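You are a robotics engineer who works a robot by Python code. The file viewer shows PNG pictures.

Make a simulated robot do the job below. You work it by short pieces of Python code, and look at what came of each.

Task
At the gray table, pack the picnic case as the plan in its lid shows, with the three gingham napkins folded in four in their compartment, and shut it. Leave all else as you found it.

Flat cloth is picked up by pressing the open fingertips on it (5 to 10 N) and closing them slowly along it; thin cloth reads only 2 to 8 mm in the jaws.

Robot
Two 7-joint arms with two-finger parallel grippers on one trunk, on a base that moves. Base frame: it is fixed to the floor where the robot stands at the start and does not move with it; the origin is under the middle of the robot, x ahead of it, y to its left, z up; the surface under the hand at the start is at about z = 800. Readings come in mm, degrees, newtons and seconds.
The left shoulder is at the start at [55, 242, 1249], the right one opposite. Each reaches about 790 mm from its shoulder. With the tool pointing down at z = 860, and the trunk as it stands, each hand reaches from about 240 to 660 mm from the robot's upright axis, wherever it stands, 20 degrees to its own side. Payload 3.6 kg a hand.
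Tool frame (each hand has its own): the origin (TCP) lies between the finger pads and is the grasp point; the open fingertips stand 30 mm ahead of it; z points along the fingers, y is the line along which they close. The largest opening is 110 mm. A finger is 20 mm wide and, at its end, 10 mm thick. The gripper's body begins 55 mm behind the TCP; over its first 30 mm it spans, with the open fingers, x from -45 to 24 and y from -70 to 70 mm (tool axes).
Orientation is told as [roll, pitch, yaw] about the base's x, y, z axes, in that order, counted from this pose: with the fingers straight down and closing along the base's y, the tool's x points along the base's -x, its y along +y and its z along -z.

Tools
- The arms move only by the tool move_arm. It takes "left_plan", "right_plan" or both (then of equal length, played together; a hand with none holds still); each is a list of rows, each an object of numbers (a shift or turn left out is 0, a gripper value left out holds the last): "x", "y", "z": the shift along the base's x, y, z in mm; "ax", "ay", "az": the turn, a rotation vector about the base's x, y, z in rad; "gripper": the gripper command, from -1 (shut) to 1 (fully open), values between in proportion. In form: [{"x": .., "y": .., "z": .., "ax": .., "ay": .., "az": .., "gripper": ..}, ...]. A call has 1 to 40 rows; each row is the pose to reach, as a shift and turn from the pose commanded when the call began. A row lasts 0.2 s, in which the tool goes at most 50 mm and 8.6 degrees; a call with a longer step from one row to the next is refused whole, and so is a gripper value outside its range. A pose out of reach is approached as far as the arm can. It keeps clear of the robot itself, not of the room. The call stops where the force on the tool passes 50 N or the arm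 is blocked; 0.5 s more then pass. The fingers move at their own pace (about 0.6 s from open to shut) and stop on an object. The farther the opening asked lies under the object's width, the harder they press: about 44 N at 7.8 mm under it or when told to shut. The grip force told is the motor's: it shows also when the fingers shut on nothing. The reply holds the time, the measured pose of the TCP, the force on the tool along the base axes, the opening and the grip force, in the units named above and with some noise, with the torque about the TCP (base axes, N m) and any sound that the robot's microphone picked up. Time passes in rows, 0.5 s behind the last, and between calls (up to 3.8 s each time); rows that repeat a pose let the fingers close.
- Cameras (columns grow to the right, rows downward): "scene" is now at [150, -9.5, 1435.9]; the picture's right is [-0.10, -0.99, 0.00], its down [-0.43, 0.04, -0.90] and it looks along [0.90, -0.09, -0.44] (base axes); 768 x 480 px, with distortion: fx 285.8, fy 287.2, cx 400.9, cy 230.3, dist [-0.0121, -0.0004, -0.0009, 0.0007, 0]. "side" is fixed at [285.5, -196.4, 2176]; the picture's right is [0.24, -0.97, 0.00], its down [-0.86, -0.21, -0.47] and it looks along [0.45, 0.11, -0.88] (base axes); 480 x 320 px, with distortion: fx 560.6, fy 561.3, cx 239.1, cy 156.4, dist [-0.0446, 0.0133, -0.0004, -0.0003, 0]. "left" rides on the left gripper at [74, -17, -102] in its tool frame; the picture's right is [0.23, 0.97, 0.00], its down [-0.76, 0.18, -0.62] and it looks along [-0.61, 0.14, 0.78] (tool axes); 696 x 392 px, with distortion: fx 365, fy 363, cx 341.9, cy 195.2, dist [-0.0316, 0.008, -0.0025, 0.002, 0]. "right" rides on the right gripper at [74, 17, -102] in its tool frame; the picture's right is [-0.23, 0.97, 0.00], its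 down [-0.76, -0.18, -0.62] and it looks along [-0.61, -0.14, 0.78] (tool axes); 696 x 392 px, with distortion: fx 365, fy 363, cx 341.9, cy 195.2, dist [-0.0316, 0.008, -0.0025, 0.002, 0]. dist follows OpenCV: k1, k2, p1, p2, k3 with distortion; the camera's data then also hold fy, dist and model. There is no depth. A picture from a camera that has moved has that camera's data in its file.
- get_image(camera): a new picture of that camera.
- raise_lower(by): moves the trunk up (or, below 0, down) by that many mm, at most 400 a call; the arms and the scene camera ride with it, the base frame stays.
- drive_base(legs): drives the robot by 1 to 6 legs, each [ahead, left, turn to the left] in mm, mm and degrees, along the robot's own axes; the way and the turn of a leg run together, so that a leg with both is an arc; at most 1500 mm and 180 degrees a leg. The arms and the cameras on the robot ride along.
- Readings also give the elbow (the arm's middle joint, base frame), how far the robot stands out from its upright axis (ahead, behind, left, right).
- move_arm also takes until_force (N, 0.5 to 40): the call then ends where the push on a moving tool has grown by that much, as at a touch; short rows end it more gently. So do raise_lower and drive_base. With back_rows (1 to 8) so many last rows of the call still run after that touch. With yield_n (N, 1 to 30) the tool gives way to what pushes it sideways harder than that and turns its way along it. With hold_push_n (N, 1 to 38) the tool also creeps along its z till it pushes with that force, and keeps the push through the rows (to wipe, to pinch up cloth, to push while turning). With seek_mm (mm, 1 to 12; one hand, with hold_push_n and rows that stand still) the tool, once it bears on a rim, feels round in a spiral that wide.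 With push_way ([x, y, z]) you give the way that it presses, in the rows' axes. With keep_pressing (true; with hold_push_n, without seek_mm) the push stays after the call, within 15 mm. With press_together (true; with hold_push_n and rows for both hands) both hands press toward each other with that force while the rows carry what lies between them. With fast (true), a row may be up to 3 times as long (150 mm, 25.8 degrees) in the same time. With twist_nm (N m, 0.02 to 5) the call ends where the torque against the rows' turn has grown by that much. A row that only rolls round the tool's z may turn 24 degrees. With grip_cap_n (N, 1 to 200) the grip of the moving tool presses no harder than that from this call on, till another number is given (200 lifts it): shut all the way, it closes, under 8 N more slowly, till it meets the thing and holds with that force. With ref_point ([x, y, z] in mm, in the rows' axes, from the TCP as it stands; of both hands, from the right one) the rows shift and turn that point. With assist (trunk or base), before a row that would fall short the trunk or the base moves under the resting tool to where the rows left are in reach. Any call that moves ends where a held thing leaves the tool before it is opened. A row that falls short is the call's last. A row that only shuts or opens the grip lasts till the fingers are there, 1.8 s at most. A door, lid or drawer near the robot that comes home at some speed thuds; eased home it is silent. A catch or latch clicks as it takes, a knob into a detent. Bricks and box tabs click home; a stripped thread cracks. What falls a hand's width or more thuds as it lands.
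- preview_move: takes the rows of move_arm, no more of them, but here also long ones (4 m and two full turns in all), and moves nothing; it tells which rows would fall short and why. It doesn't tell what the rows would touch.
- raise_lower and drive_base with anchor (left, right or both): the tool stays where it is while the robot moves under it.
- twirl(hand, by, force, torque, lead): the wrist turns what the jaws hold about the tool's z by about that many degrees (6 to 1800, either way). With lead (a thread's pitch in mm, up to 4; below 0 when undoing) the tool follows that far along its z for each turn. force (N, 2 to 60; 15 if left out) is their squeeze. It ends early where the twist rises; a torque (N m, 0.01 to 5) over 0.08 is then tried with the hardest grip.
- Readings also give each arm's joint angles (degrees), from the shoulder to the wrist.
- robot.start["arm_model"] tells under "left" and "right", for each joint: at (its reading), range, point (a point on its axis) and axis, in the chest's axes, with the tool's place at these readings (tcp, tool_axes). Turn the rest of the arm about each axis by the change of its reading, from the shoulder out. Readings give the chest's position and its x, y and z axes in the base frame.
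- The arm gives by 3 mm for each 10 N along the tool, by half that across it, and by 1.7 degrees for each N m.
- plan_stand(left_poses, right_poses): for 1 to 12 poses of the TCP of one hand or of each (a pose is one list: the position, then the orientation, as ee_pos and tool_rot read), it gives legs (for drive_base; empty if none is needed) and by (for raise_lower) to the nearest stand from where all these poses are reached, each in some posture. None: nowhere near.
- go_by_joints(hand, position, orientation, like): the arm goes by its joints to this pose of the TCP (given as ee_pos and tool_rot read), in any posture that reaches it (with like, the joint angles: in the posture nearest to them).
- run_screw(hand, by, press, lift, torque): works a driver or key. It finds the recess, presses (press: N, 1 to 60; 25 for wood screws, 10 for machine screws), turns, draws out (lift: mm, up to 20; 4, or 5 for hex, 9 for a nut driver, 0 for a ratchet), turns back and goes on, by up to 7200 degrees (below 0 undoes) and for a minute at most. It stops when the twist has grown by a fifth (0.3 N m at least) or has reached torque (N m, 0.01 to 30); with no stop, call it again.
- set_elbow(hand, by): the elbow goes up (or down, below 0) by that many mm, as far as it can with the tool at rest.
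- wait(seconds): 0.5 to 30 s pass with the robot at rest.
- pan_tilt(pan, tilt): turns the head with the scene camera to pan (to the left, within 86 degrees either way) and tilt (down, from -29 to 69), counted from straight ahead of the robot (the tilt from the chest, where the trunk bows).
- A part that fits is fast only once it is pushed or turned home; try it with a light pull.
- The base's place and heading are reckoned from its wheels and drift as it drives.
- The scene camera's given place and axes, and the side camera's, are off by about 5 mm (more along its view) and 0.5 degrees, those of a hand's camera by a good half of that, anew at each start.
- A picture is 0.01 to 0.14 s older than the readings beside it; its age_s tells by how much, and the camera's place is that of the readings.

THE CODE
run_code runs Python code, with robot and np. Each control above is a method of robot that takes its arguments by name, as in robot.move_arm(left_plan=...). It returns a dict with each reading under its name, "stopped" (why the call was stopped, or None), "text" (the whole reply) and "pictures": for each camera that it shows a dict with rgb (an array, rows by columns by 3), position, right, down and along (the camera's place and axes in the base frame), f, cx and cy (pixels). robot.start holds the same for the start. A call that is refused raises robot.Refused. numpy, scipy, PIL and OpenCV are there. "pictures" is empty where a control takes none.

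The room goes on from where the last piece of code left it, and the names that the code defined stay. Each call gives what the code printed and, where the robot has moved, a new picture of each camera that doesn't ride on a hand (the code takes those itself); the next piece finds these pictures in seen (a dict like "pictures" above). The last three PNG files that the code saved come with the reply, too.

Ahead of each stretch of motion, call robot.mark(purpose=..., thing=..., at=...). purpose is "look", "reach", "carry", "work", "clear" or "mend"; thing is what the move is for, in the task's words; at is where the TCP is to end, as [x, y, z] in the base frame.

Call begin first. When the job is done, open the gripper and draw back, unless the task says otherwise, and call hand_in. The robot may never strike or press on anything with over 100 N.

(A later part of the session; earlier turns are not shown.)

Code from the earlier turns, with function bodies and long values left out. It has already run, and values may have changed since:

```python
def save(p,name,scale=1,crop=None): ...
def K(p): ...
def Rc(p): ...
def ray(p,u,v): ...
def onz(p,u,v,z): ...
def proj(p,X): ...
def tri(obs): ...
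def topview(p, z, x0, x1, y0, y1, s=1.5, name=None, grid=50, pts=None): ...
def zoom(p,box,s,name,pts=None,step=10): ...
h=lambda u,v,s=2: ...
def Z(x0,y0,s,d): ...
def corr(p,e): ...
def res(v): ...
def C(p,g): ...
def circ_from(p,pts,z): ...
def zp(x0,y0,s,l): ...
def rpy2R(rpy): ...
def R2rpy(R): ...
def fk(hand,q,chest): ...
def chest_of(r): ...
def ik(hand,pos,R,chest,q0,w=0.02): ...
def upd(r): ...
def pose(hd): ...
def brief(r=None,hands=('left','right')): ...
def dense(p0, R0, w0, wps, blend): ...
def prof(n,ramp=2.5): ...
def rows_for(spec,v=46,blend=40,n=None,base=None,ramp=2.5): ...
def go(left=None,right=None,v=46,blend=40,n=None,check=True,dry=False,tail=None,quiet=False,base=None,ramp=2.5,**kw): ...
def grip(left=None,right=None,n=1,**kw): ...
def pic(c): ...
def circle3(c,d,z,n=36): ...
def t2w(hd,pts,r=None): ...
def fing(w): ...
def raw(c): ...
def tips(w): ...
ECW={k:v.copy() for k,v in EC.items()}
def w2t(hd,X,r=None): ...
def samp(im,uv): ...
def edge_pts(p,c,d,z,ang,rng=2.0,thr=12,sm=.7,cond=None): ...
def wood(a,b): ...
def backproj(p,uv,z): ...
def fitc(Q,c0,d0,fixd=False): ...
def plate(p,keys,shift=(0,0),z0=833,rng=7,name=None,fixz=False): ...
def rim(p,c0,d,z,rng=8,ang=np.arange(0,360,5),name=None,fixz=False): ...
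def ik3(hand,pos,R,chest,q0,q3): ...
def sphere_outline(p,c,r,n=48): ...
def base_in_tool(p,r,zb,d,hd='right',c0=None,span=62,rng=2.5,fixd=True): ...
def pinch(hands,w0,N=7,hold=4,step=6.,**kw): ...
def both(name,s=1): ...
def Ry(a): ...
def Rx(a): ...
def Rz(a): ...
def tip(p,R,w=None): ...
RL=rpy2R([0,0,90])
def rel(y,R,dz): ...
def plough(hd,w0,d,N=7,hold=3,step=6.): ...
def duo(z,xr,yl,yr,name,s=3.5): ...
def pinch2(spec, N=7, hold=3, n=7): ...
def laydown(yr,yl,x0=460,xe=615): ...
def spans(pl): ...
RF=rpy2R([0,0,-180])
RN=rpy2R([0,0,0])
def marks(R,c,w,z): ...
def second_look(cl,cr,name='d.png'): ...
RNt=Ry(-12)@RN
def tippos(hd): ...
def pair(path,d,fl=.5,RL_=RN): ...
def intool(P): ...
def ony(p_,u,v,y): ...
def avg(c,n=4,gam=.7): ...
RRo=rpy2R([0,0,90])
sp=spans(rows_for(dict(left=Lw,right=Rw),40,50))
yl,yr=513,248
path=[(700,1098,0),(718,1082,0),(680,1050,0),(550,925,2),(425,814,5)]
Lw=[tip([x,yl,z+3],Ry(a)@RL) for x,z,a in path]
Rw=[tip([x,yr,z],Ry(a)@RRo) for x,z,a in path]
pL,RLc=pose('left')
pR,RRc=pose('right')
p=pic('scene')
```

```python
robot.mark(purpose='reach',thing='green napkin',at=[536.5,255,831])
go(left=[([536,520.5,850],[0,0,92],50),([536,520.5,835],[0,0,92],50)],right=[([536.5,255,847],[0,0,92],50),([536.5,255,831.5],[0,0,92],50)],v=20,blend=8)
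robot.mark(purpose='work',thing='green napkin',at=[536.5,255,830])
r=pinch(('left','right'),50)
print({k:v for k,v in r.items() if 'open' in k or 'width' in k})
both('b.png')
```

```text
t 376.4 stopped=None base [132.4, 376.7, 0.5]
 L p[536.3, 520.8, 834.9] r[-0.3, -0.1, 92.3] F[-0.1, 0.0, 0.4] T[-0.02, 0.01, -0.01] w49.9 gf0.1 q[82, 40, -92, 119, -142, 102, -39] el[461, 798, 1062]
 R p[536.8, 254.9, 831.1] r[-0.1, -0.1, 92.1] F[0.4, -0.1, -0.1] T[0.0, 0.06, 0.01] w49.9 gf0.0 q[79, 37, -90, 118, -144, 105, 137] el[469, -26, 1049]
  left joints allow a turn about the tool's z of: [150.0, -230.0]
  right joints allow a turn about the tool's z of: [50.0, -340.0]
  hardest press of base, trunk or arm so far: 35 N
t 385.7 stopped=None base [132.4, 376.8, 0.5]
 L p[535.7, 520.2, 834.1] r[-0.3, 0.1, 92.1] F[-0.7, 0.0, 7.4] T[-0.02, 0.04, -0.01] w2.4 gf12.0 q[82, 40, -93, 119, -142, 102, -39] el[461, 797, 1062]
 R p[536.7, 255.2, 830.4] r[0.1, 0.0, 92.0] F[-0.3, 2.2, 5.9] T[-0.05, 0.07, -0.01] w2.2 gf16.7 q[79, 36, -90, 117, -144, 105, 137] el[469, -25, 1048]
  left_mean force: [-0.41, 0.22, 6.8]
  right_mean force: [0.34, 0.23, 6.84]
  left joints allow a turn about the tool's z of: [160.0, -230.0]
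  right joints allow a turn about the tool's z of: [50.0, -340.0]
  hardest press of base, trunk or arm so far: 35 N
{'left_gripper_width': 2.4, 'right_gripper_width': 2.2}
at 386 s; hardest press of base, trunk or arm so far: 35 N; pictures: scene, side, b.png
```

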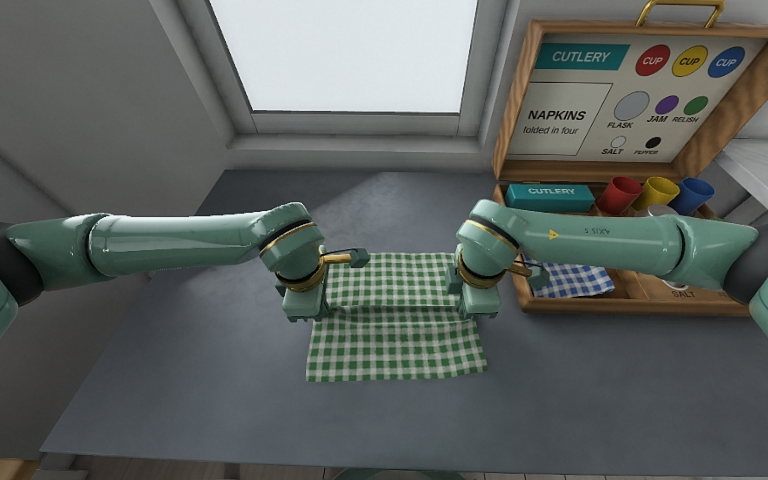

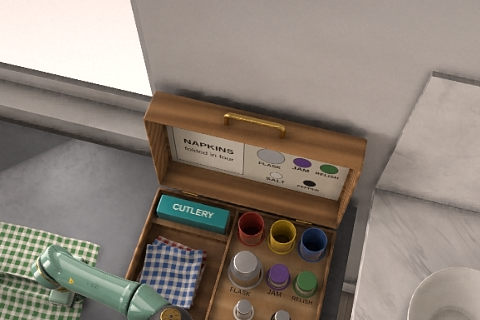

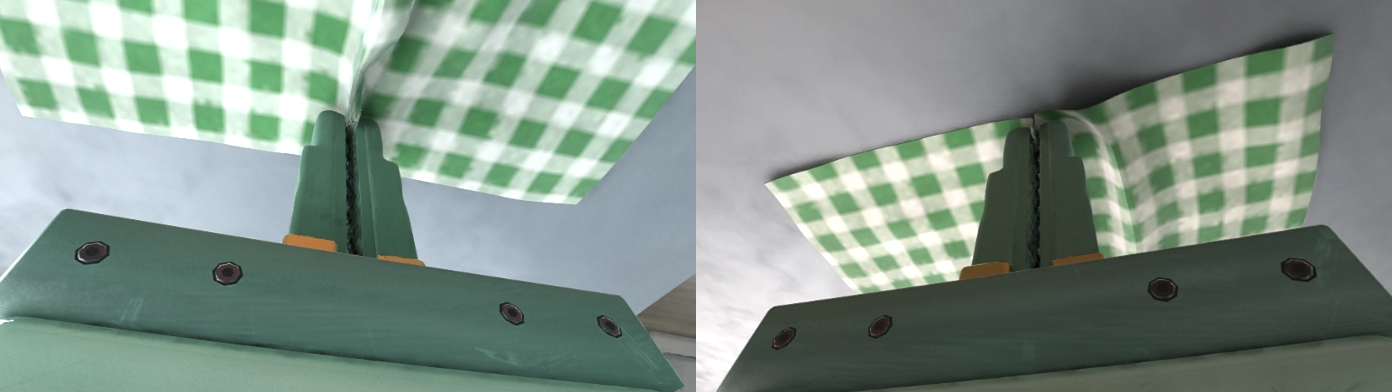

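```python
Lw=[([530,520,900],[0,0,91],None),([460,518,995],RL,None)]
Rw=[([530.5,254.5,897],[0,0,91],None),([460,251,992],RRo,None)]
robot.mark(purpose='work',thing='green napkin',at=[460,251,992])
go(left=Lw,right=Rw,v=30,blend=40)
p=pic('scene'); zoom(p,(240,230,560,400),4,'z1.png'); both('b.png')
```

```text
t 387.9 stopped=None base [132.4, 376.7, 0.5]
 L p[460.1, 518.9, 991.2] r[0.3, 0.0, 90.0] F[-0.2, -1.6, 0.0] T[-0.1, -0.02, -0.01] w2.4 gf12.2 q[99, 42, -80, 139, -124, 120, -33] el[469, 806, 1144]
 R p[460.2, 251.7, 989.5] r[0.0, 0.1, 90.2] F[0.5, 2.1, -0.3] T[0.0, 0.07, 0.01] w2.2 gf16.5 q[94, 38, -76, 138, -130, 125, 146] el[483, -31, 1125]
  left joints allow a turn about the tool's z of: [150.0, -230.0]
  right joints allow a turn about the tool's z of: [50.0, -330.0]
  hardest press of base, trunk or arm so far: 35 N
at 389 s; hardest press of base, trunk or arm so far: 35 N; pictures: scene, side, z1.png, b.png
```

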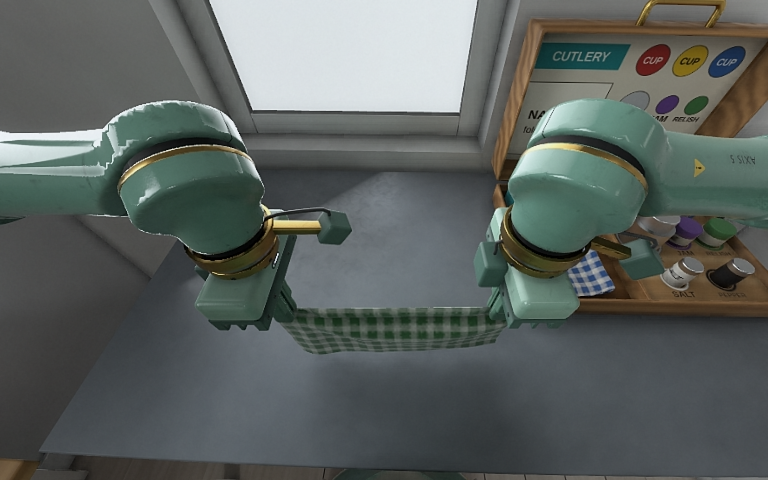

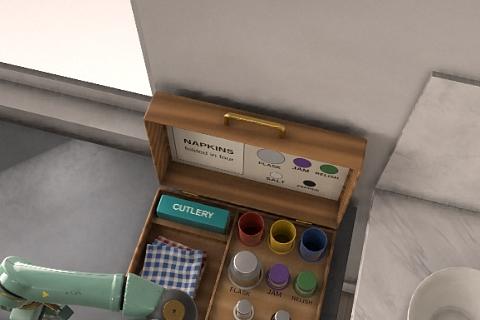

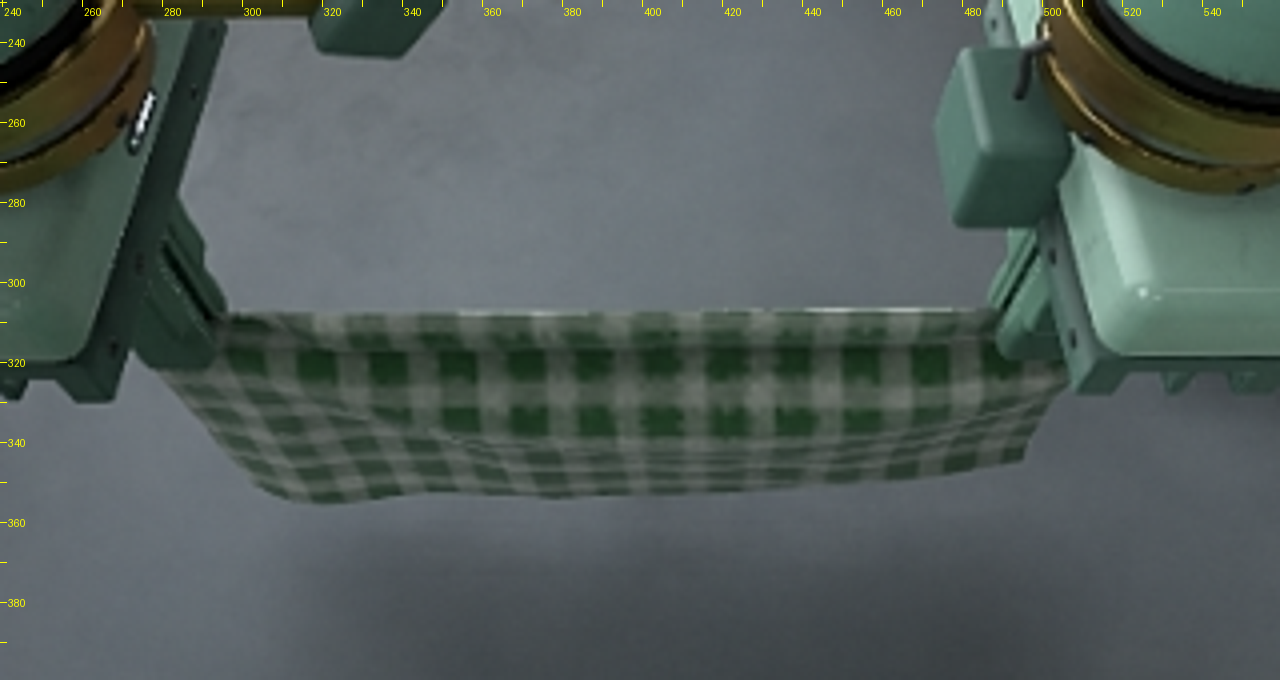

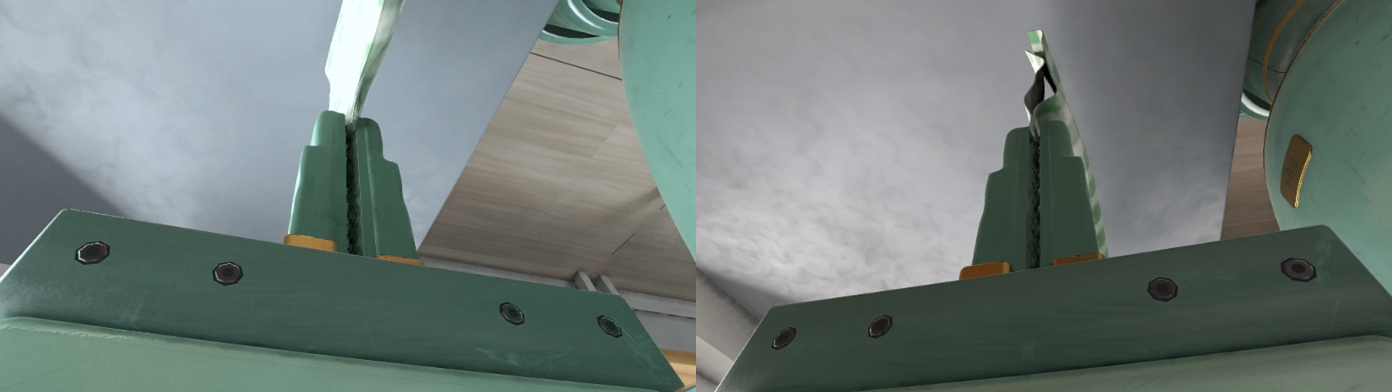

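```python
yr,yl=251.7,518.5; x0,xe=460,616
path=[(x0+30,930,5),(x0+100,868,17),(xe-18,822,24),(xe,814,25)]
robot.mark(purpose='work',thing='green napkin',at=[629,252,841])
go(right=[tip([x,yr,z],Ry(a)@RRo) for x,z,a in path],left=[tip([x,yl,z+3],Ry(a)@RL) for x,z,a in path],v=22,blend=20)
p=pic('scene'); topview(p,802,420,680,195,575,2.8,'t.png',20)
```

```text
t 392.2 stopped=None base [132.4, 376.7, 0.5]
 L p[628.6, 517.5, 844.1] r[24.7, 0.1, 90.1] F[-0.4, -1.7, 0.2] T[-0.07, -0.05, 0.01] w2.4 gf12.2 q[89, 23, -96, 73, -115, 114, -78] el[508, 717, 1086]
 R p[628.4, 250.3, 840.6] r[25.0, -0.1, 89.6] F[0.0, 2.0, 0.4] T[0.02, -0.04, -0.01] w2.2 gf16.2 q[86, 22, -91, 72, -121, 118, 102] el[510, 47, 1070]
  left joints allow a turn about the tool's z of: [90.0, -270.0]
  right joints allow a turn about the tool's z of: [90.0, -270.0]
  hardest press of base, trunk or arm so far: 35 N
at 392 s; hardest press of base, trunk or arm so far: 35 N; pictures: scene, side, t.png
```

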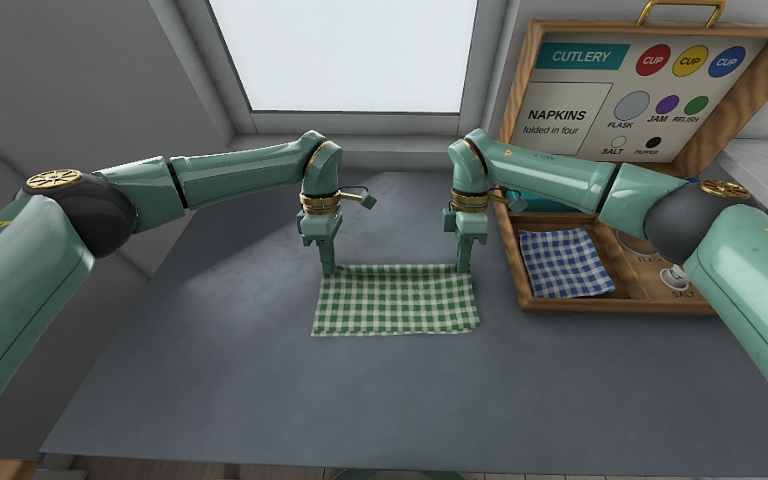

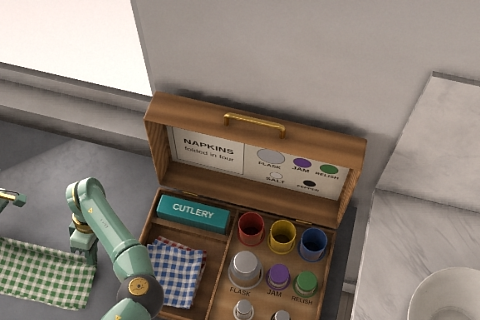

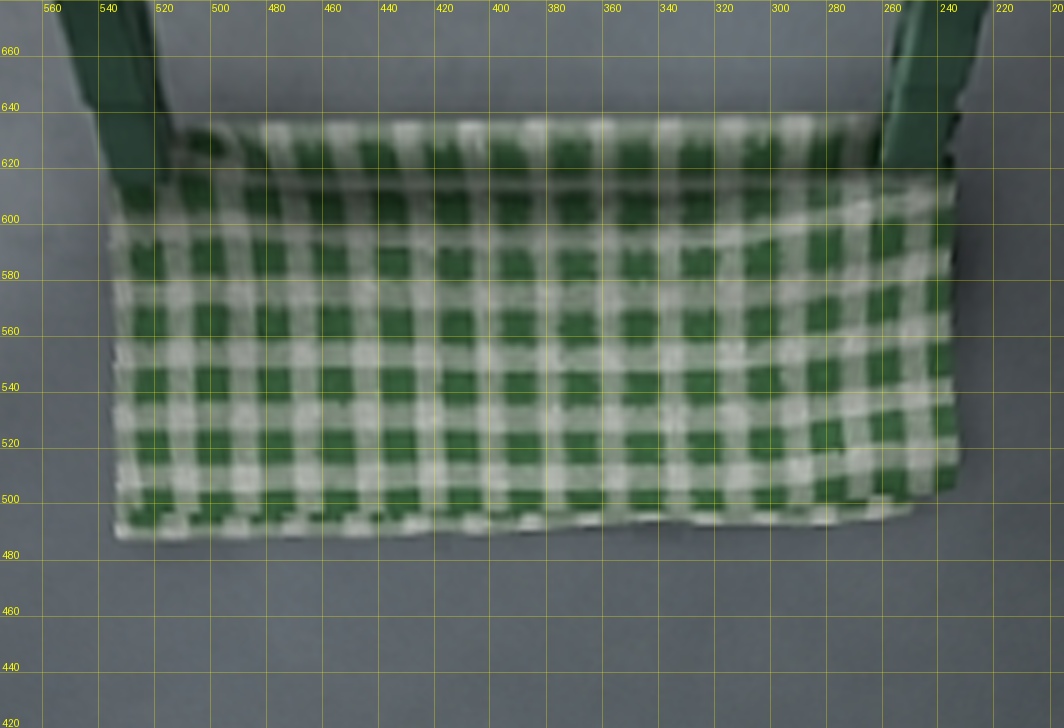

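```python
robot.mark(purpose='clear',thing='green napkin',at=[631,250,842])
go(right=[tip([xe+2,250.5,815],Ry(25)@RRo,24)],left=[tip([xe+2,517.5,818],Ry(25)@RL,24)],n=2,quiet=True)
p=pic('scene'); topview(p,802,420,680,195,575,2.4,'t.png',20)
pL,RLc=pose('left');pR,RRc=pose('right')
Lw=[(pL+[22,0,30],RLc,30),([586,488,905],[0,0,55],44),tip([490,390,850],Ry(-8)@RN,50)]
Rw=[(pR+[22,0,30],RRc,30),([644,302,900],[0,0,130],44),([622,386,875],RF,50)]
robot.mark(purpose='reach',thing='green napkin',at=[622,386,875])
go(left=Lw,right=Rw,v=44,blend=25)
second_look((498,390),(622,386))
```

```text
t 396.9 stopped=None base [132.4, 376.7, 0.5]
 L p[486.1, 390.2, 879.6] r[-0.3, -7.8, -0.3] F[0.1, 0.3, 0.1] T[-0.05, 0.04, -0.02] w50.2 gf0.0 q[98, 14, -104, 122, -137, 98, -99] el[526, 667, 1129]
 R p[622.2, 385.1, 875.6] r[0.1, -0.1, -179.9] F[0.4, 0.0, 0.2] T[-0.01, 0.06, 0.01] w48.2 gf0.1 q[95, 9, -98, 85, -124, 97, 47] el[530, 115, 1114]
  left joints allow a turn about the tool's z of: [90.0, -290.0]
  right joints allow a turn about the tool's z of: [140.0, -220.0]
  hardest press of base, trunk or arm so far: 35 N
at 397 s; hardest press of base, trunk or arm so far: 35 N; pictures: scene, side, t.png, d.png
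```

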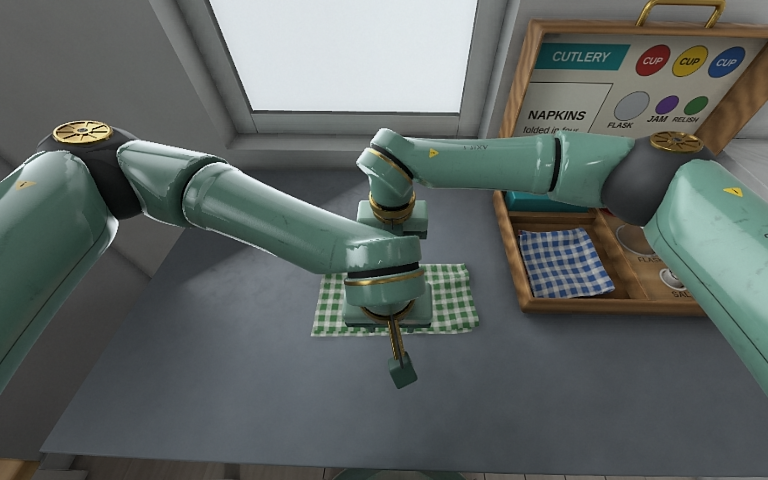

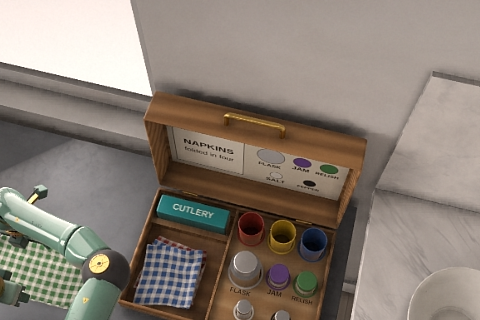

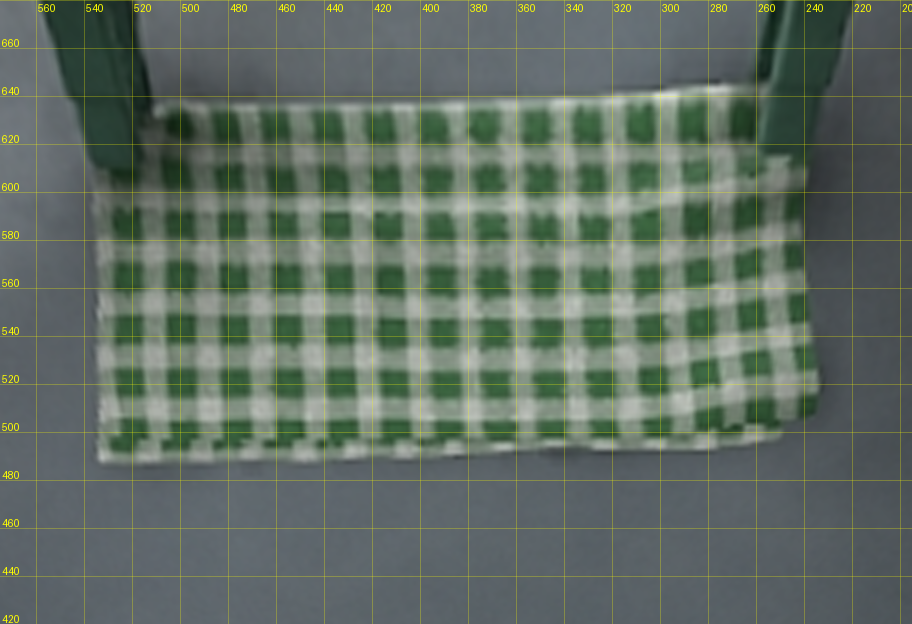

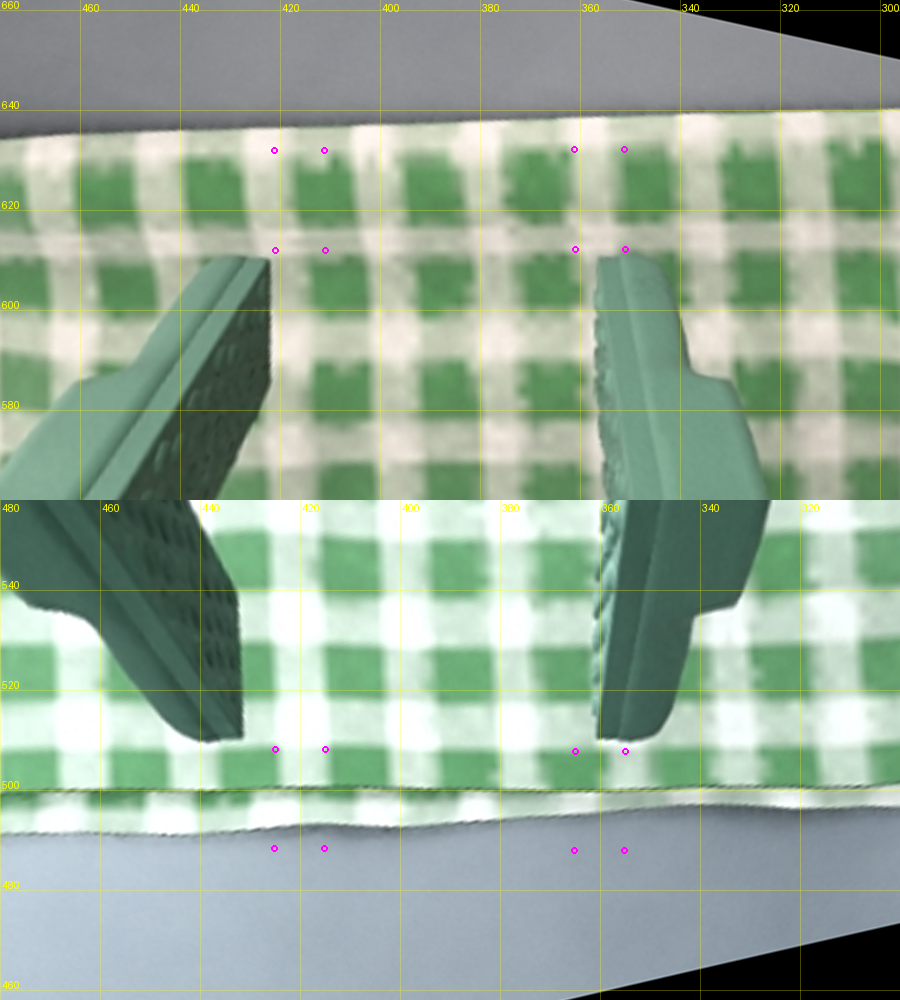

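```python
robot.mark(purpose='reach',thing='green napkin',at=[625,391,833])
go(left=[tip([501,390.5,824],RNt,50),tip([503,390.5,808],RNt,50)],right=[([625,391,848],RF,50),([625,391,833],RF,50)],v=20,blend=8)
pq=pic('left'); topview(pq,804,460,540,315,465,6,'t1.png',10); both('b.png')
```

```text
t 398.1 stopped=None base [132.4, 376.7, 0.5]
 L p[496.3, 390.8, 837.1] r[0.3, -11.9, -0.2] F[-0.4, 0.1, 0.3] T[-0.04, -0.03, -0.02] w50.2 gf0.1 q[95, 12, -110, 119, -145, 94, -96] el[526, 658, 1109]
 R p[624.2, 391.3, 832.7] r[0.2, 0.2, -179.9] F[0.4, 0.1, -0.1] T[-0.02, 0.05, 0.01] w48.2 gf0.1 q[91, 7, -100, 81, -126, 93, 48] el[526, 127, 1088]
  left joints allow a turn about the tool's z of: [120.0, -280.0]
  right joints allow a turn about the tool's z of: [140.0, -220.0]
  hardest press of base, trunk or arm so far: 35 N
at 398 s; hardest press of base, trunk or arm so far: 35 N; pictures: scene, side, t1.png, b.png
```

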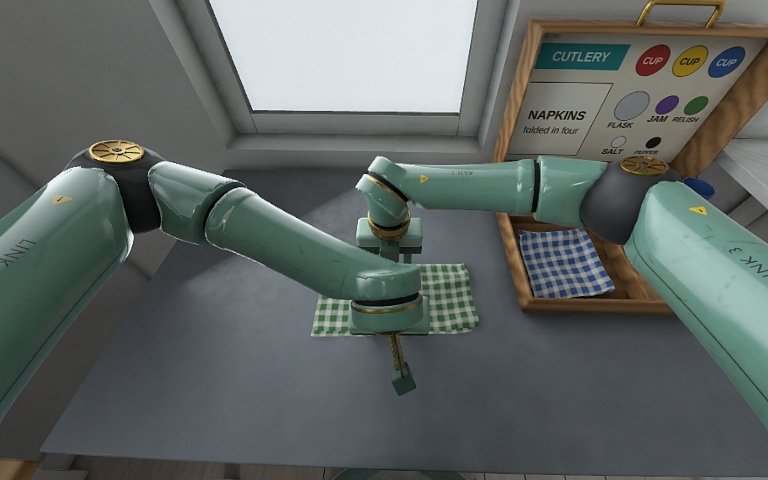

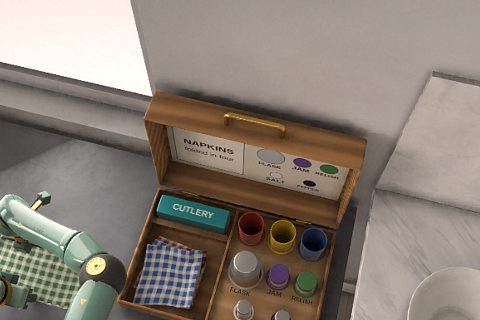

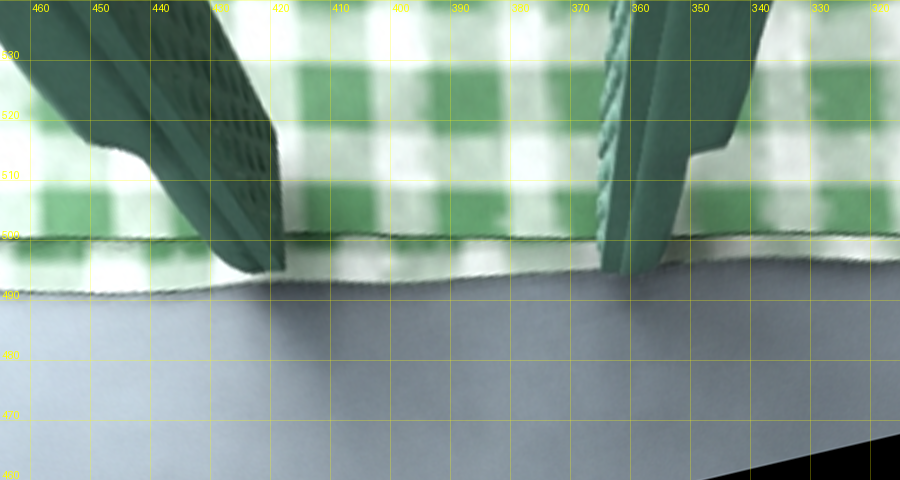

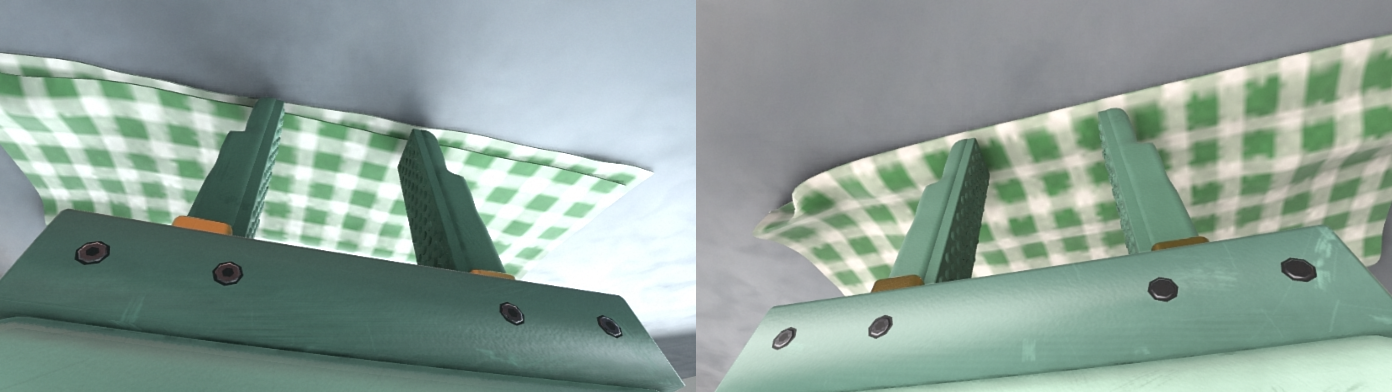

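```python
robot.mark(purpose='work',thing='green napkin',at=[624,391,831])
pinch(('left','right'),50,hold=3,step=7.)
both('b.png'); p=pic('scene'); topview(p,802,420,680,195,575,2.4,'t.png',20)
```

```text
t 401.9 stopped=None base [132.4, 376.7, 0.5]
 L p[496.7, 390.5, 835.0] r[0.5, -12.2, -0.2] F[-0.2, 0.7, 6.6] T[0.03, -0.01, -0.02] w8.5 gf41.4 q[95, 12, -110, 119, -146, 94, -96] el[526, 656, 1108]
 R p[624.3, 392.0, 830.2] r[0.0, 0.2, 179.8] F[-0.5, -1.0, 7.7] T[-0.03, 0.13, 0.03] w3.5 gf10.0 q[90, 7, -100, 80, -126, 93, 48] el[526, 128, 1086]
  left_mean force: [-0.3, 1.08, 6.36]
  right_mean force: [0.18, -0.42, 6.55]
  left joints allow a turn about the tool's z of: [120.0, -280.0]
  right joints allow a turn about the tool's z of: [140.0, -220.0]
  hardest press of base, trunk or arm so far: 35 N
at 402 s; hardest press of base, trunk or arm so far: 35 N; pictures: scene, side, b.png, t.png
```

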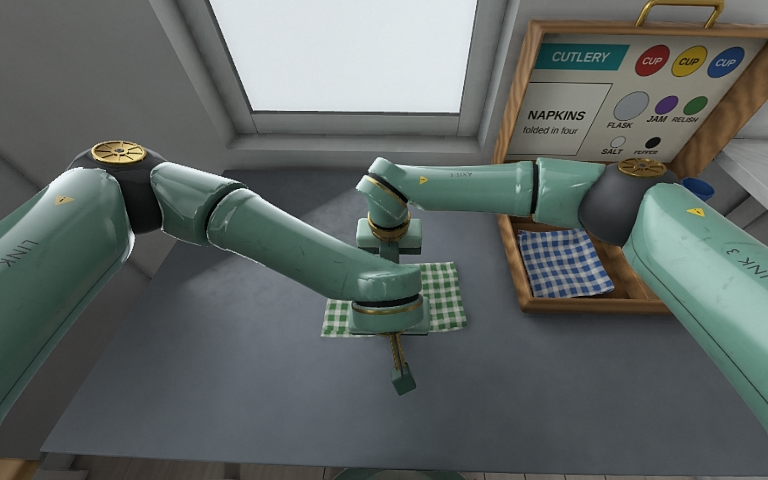

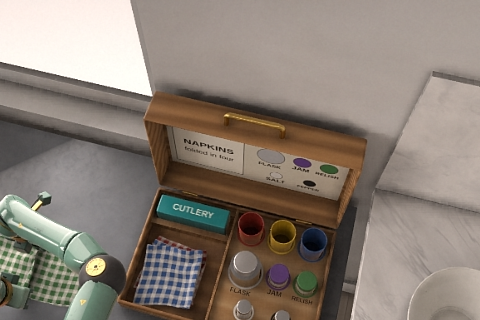

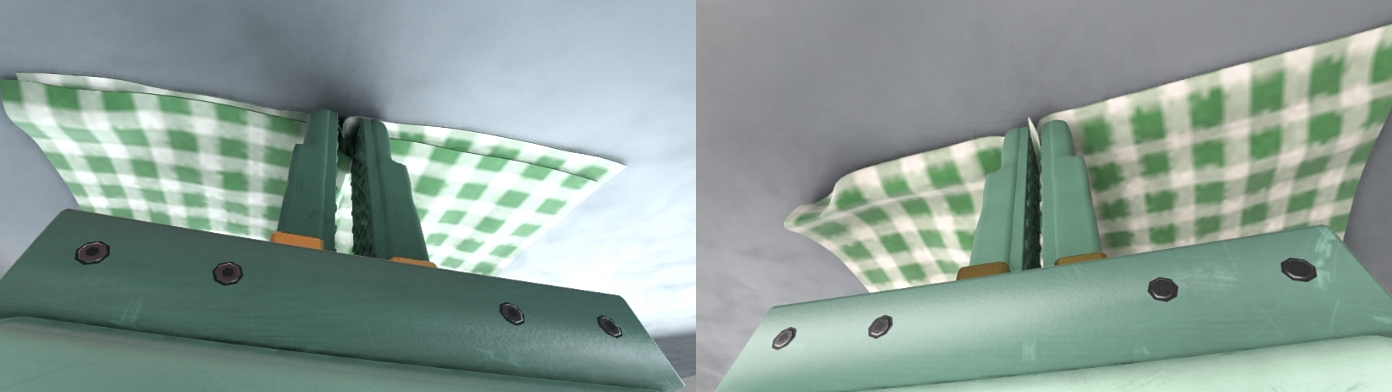

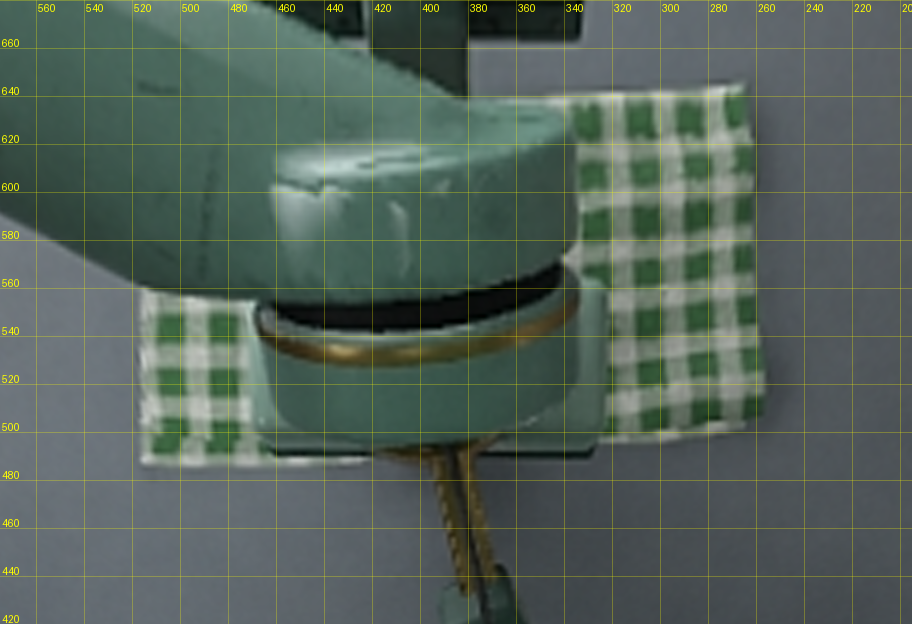

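```python
tl,tr=tippos('left'),tippos('right'); d=tl-tr; d[2]=5.5; d[0]-=1; print(tl,tr,d)
Lw,Rw=pair([(624.5,392,880,0),(638,400,975,0),(690,426,995,0)],d,RL_=RNt)
print(spans(rows_for(dict(left=Lw,right=Rw),28,40)))
robot.mark(purpose='work',thing='green napkin',at=[690,426,1025])
go(left=Lw,right=Rw,v=28,blend=40)
p=pic('scene'); both('b.png'); zoom(p,(310,190,430,310),7,'z1.png')
```

```text
[503.04037771 390.73966548 805.67863968] [624.4047189  391.99963446 800.20018277] [-122.36434119   -1.25996898    5.5       ]
[123, 123, 124, 124, 124, 124, 124, 124, 124, 124, 124]
t 404.5 stopped=None base [132.4, 376.7, 0.5]
 L p[562.4, 425.5, 1026.4] r[-0.4, -12.0, 0.1] F[0.0, -0.1, 0.1] T[0.02, 0.0, -0.01] w8.0 gf40.0 q[117, 23, -94, 116, -120, 104, -119] el[505, 715, 1227]
 R p[690.7, 425.7, 1022.4] r[0.0, -0.2, 179.9] F[0.3, -0.2, 0.1] T[0.02, 0.07, 0.0] w3.5 gf9.5 q[112, -4, -96, 56, -113, 111, 24] el[522, 190, 1203]
  left joints allow a turn about the tool's z of: [60.0, -320.0]
  right joints allow a turn about the tool's z of: [160.0, -190.0]
  hardest press of base, trunk or arm so far: 35 N
at 405 s; hardest press of base, trunk or arm so far: 35 N; pictures: scene, side, b.png, z1.png
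```

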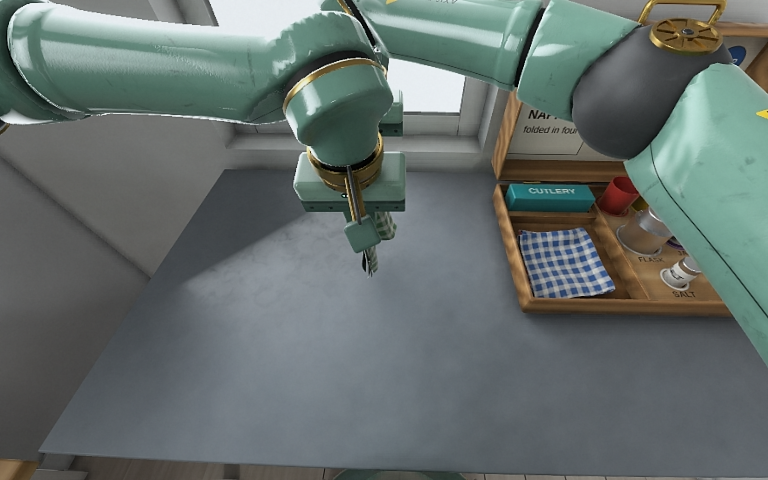

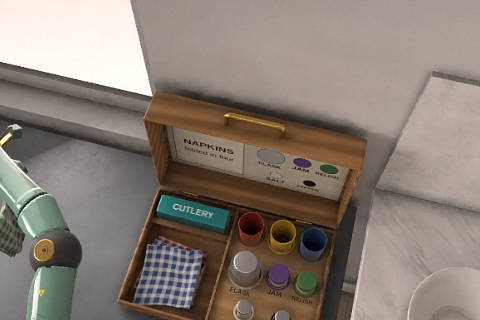

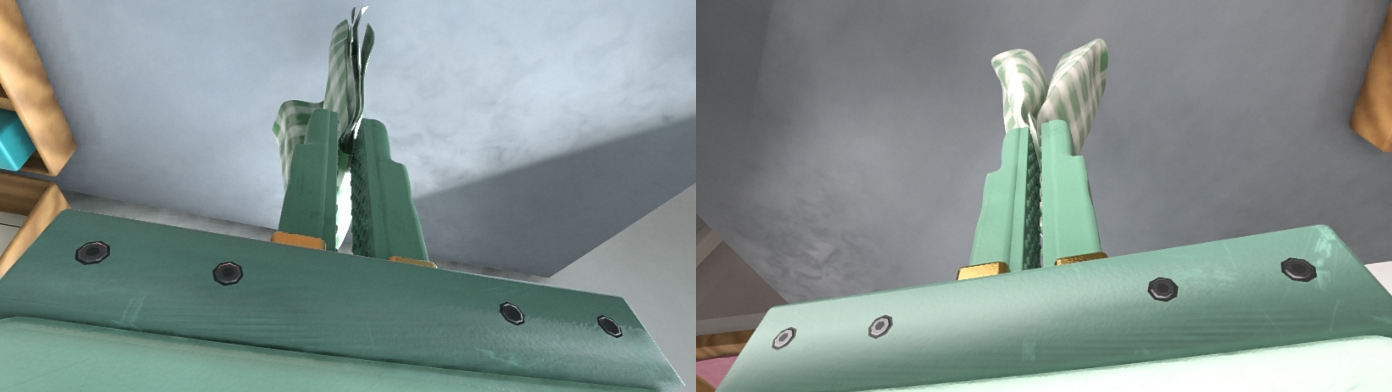

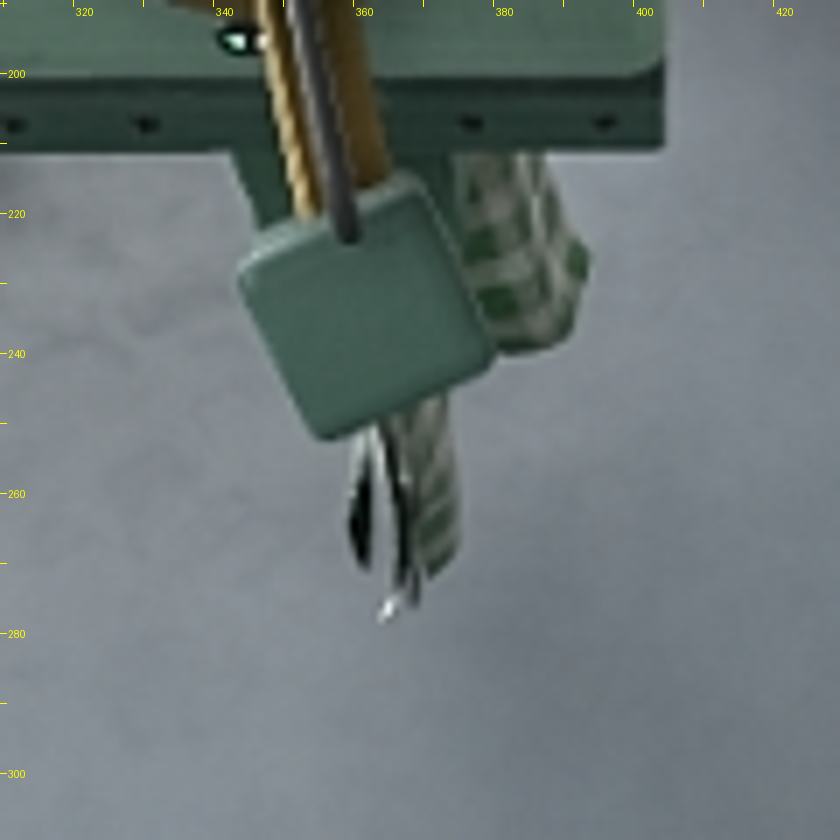

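```python
robot.mark(purpose='carry',thing='green napkin',at=[690,211,1022])
r=upd(robot.drive_base(legs=[[0,-221,0]])); brief(r)
p=pic('scene'); both('b.png')
topview(pic('left'),847,480,760,-160,240,2.2,'t1.png',20)
topview(pic('right'),844,480,760,-160,240,2.2,'t2.png',20)
```

```text
t 406.9 stopped=None base [136.2, 154.2, 0.2]
 L p[563.0, 206.1, 1026.8] r[-0.5, -12.0, 0.1] F[-0.1, 0.3, 0.2] T[-0.03, 0.01, -0.01] w8.0 gf39.7 q[117, 23, -94, 116, -120, 104, -120] el[505, 495, 1227]
 R p[690.5, 205.9, 1021.7] r[0.0, -0.1, 179.8] F[0.6, 0.2, -0.3] T[-0.02, 0.09, 0.0] w3.5 gf9.9 q[112, -4, -96, 56, -113, 110, 25] el[523, -31, 1202]
  hardest press of base, trunk or arm so far: 35 N
at 409 s; hardest press of base, trunk or arm so far: 35 N; pictures: scene, side, b.png, t1.png, t2.png
```

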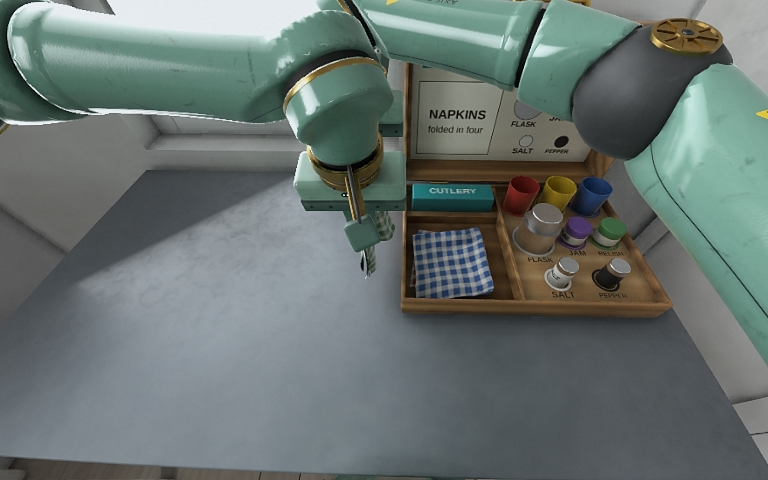

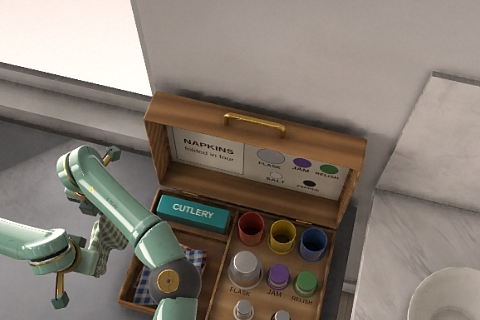

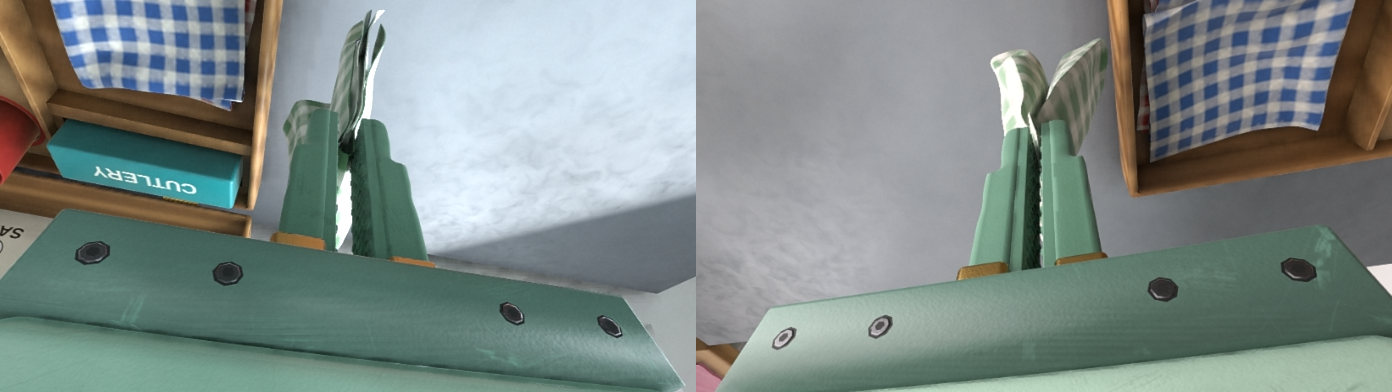

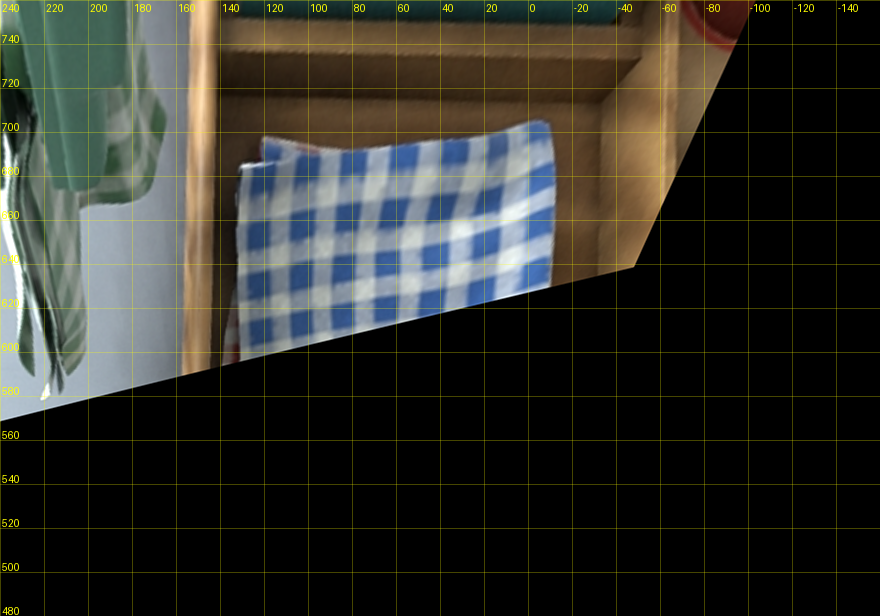

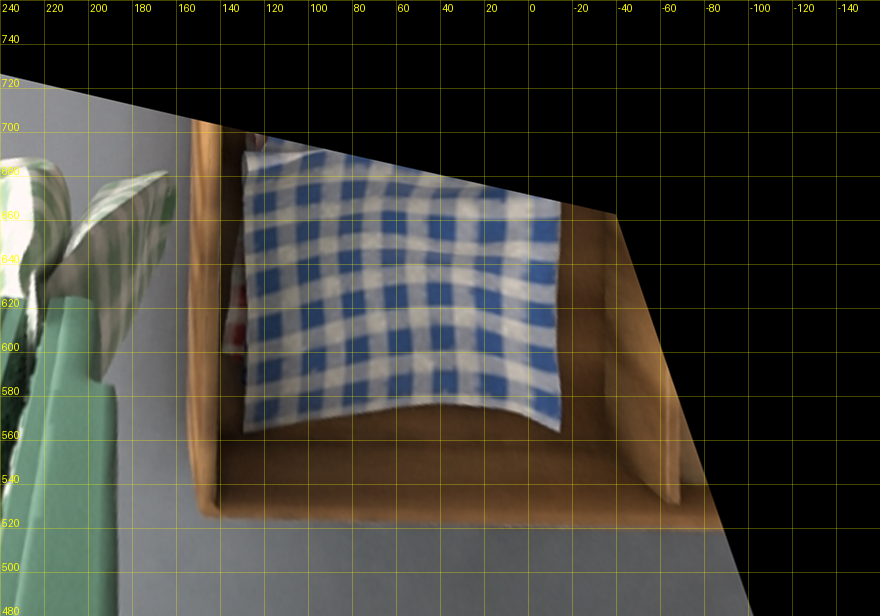

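```python
d=np.array([-123.,-.5,5.5])
path=[(690,208,942,0),(692,130,934,2),(692,60,900,7),(692,-10,849,12)]
for fl in (.9,.7,.5,.3):
    Lw,Rw=pair(path,d,fl,RNt)
    pv=go(left=Lw,right=Rw,v=22,blend=25,dry=True)
    if 'every row is in reach' in pv['text']: break
Lw,Rw=pair(path,d,fl-.1,RNt); print(fl,spans(rows_for(dict(left=Lw,right=Rw),22,25)))
robot.mark(purpose='carry',thing='green napkin',at=[692,-16,878])
go(left=Lw,right=Rw,v=22,blend=25)
p=pic('scene'); both('b.png'); ps=corr(raw('side'),ECW['side']); zoom(ps,(100,170,300,320),5,'sd.png')
```

```text
16 rows: left hand would fall short: row 15, 16 (row 15: joint 2 at its end (1 is at the shoulder); short by 10.0 mm and 1.0 degrees; no clear posture reaches the last pose from here; it does with the base -71.0 mm ahead and -71.0 to the left; it does with the tool turned by [-15.0, 1.0, -3.0] degrees about the base axes; with assist the robot looks for a place from which the rows are in reach)
16 rows: left hand would fall short: row 16 (row 16: joint 2 at its end (1 is at the shoulder); short by 5.0 mm and 0.0 degrees; no clear posture reaches the last pose from here; it does with the base -71.0 mm ahead and -71.0 to the left; it does with the tool turned by [-15.0, 0.0, -3.0] degrees about the base axes; with assist the robot looks for a place from which the rows are in reach)
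16 rows: every row is in reach
0.5 [123, 124, 124, 125, 125, 125, 125, 125, 125, 125, 125, 125, 125, 125, 125, 125]
t 412.9 stopped=None base [136.1, 154.6, 0.2]
 L p[562.8, -13.5, 883.6] r[4.7, -11.8, -1.1] F[0.0, 0.3, -0.1] T[-0.06, -0.07, -0.02] w2.6 gf15.2 q[100, -23, -105, 68, -126, 97, -118] el[494, 252, 1136]
 R p[692.5, -17.3, 878.5] r[-11.9, -0.2, 179.9] F[-0.1, 0.3, 0.1] T[-0.04, 0.09, 0.03] w3.5 gf9.8 q[93, 38, -93, 85, -112, 87, 22] el[482, -250, 1109]
  left joints allow a turn about the tool's z of: [50.0, -300.0]
  right joints allow a turn about the tool's z of: [170.0, -190.0]
  hardest press of base, trunk or arm so far: 35 N
at 413 s; hardest press of base, trunk or arm so far: 35 N; pictures: scene, side, b.png, sd.png
```

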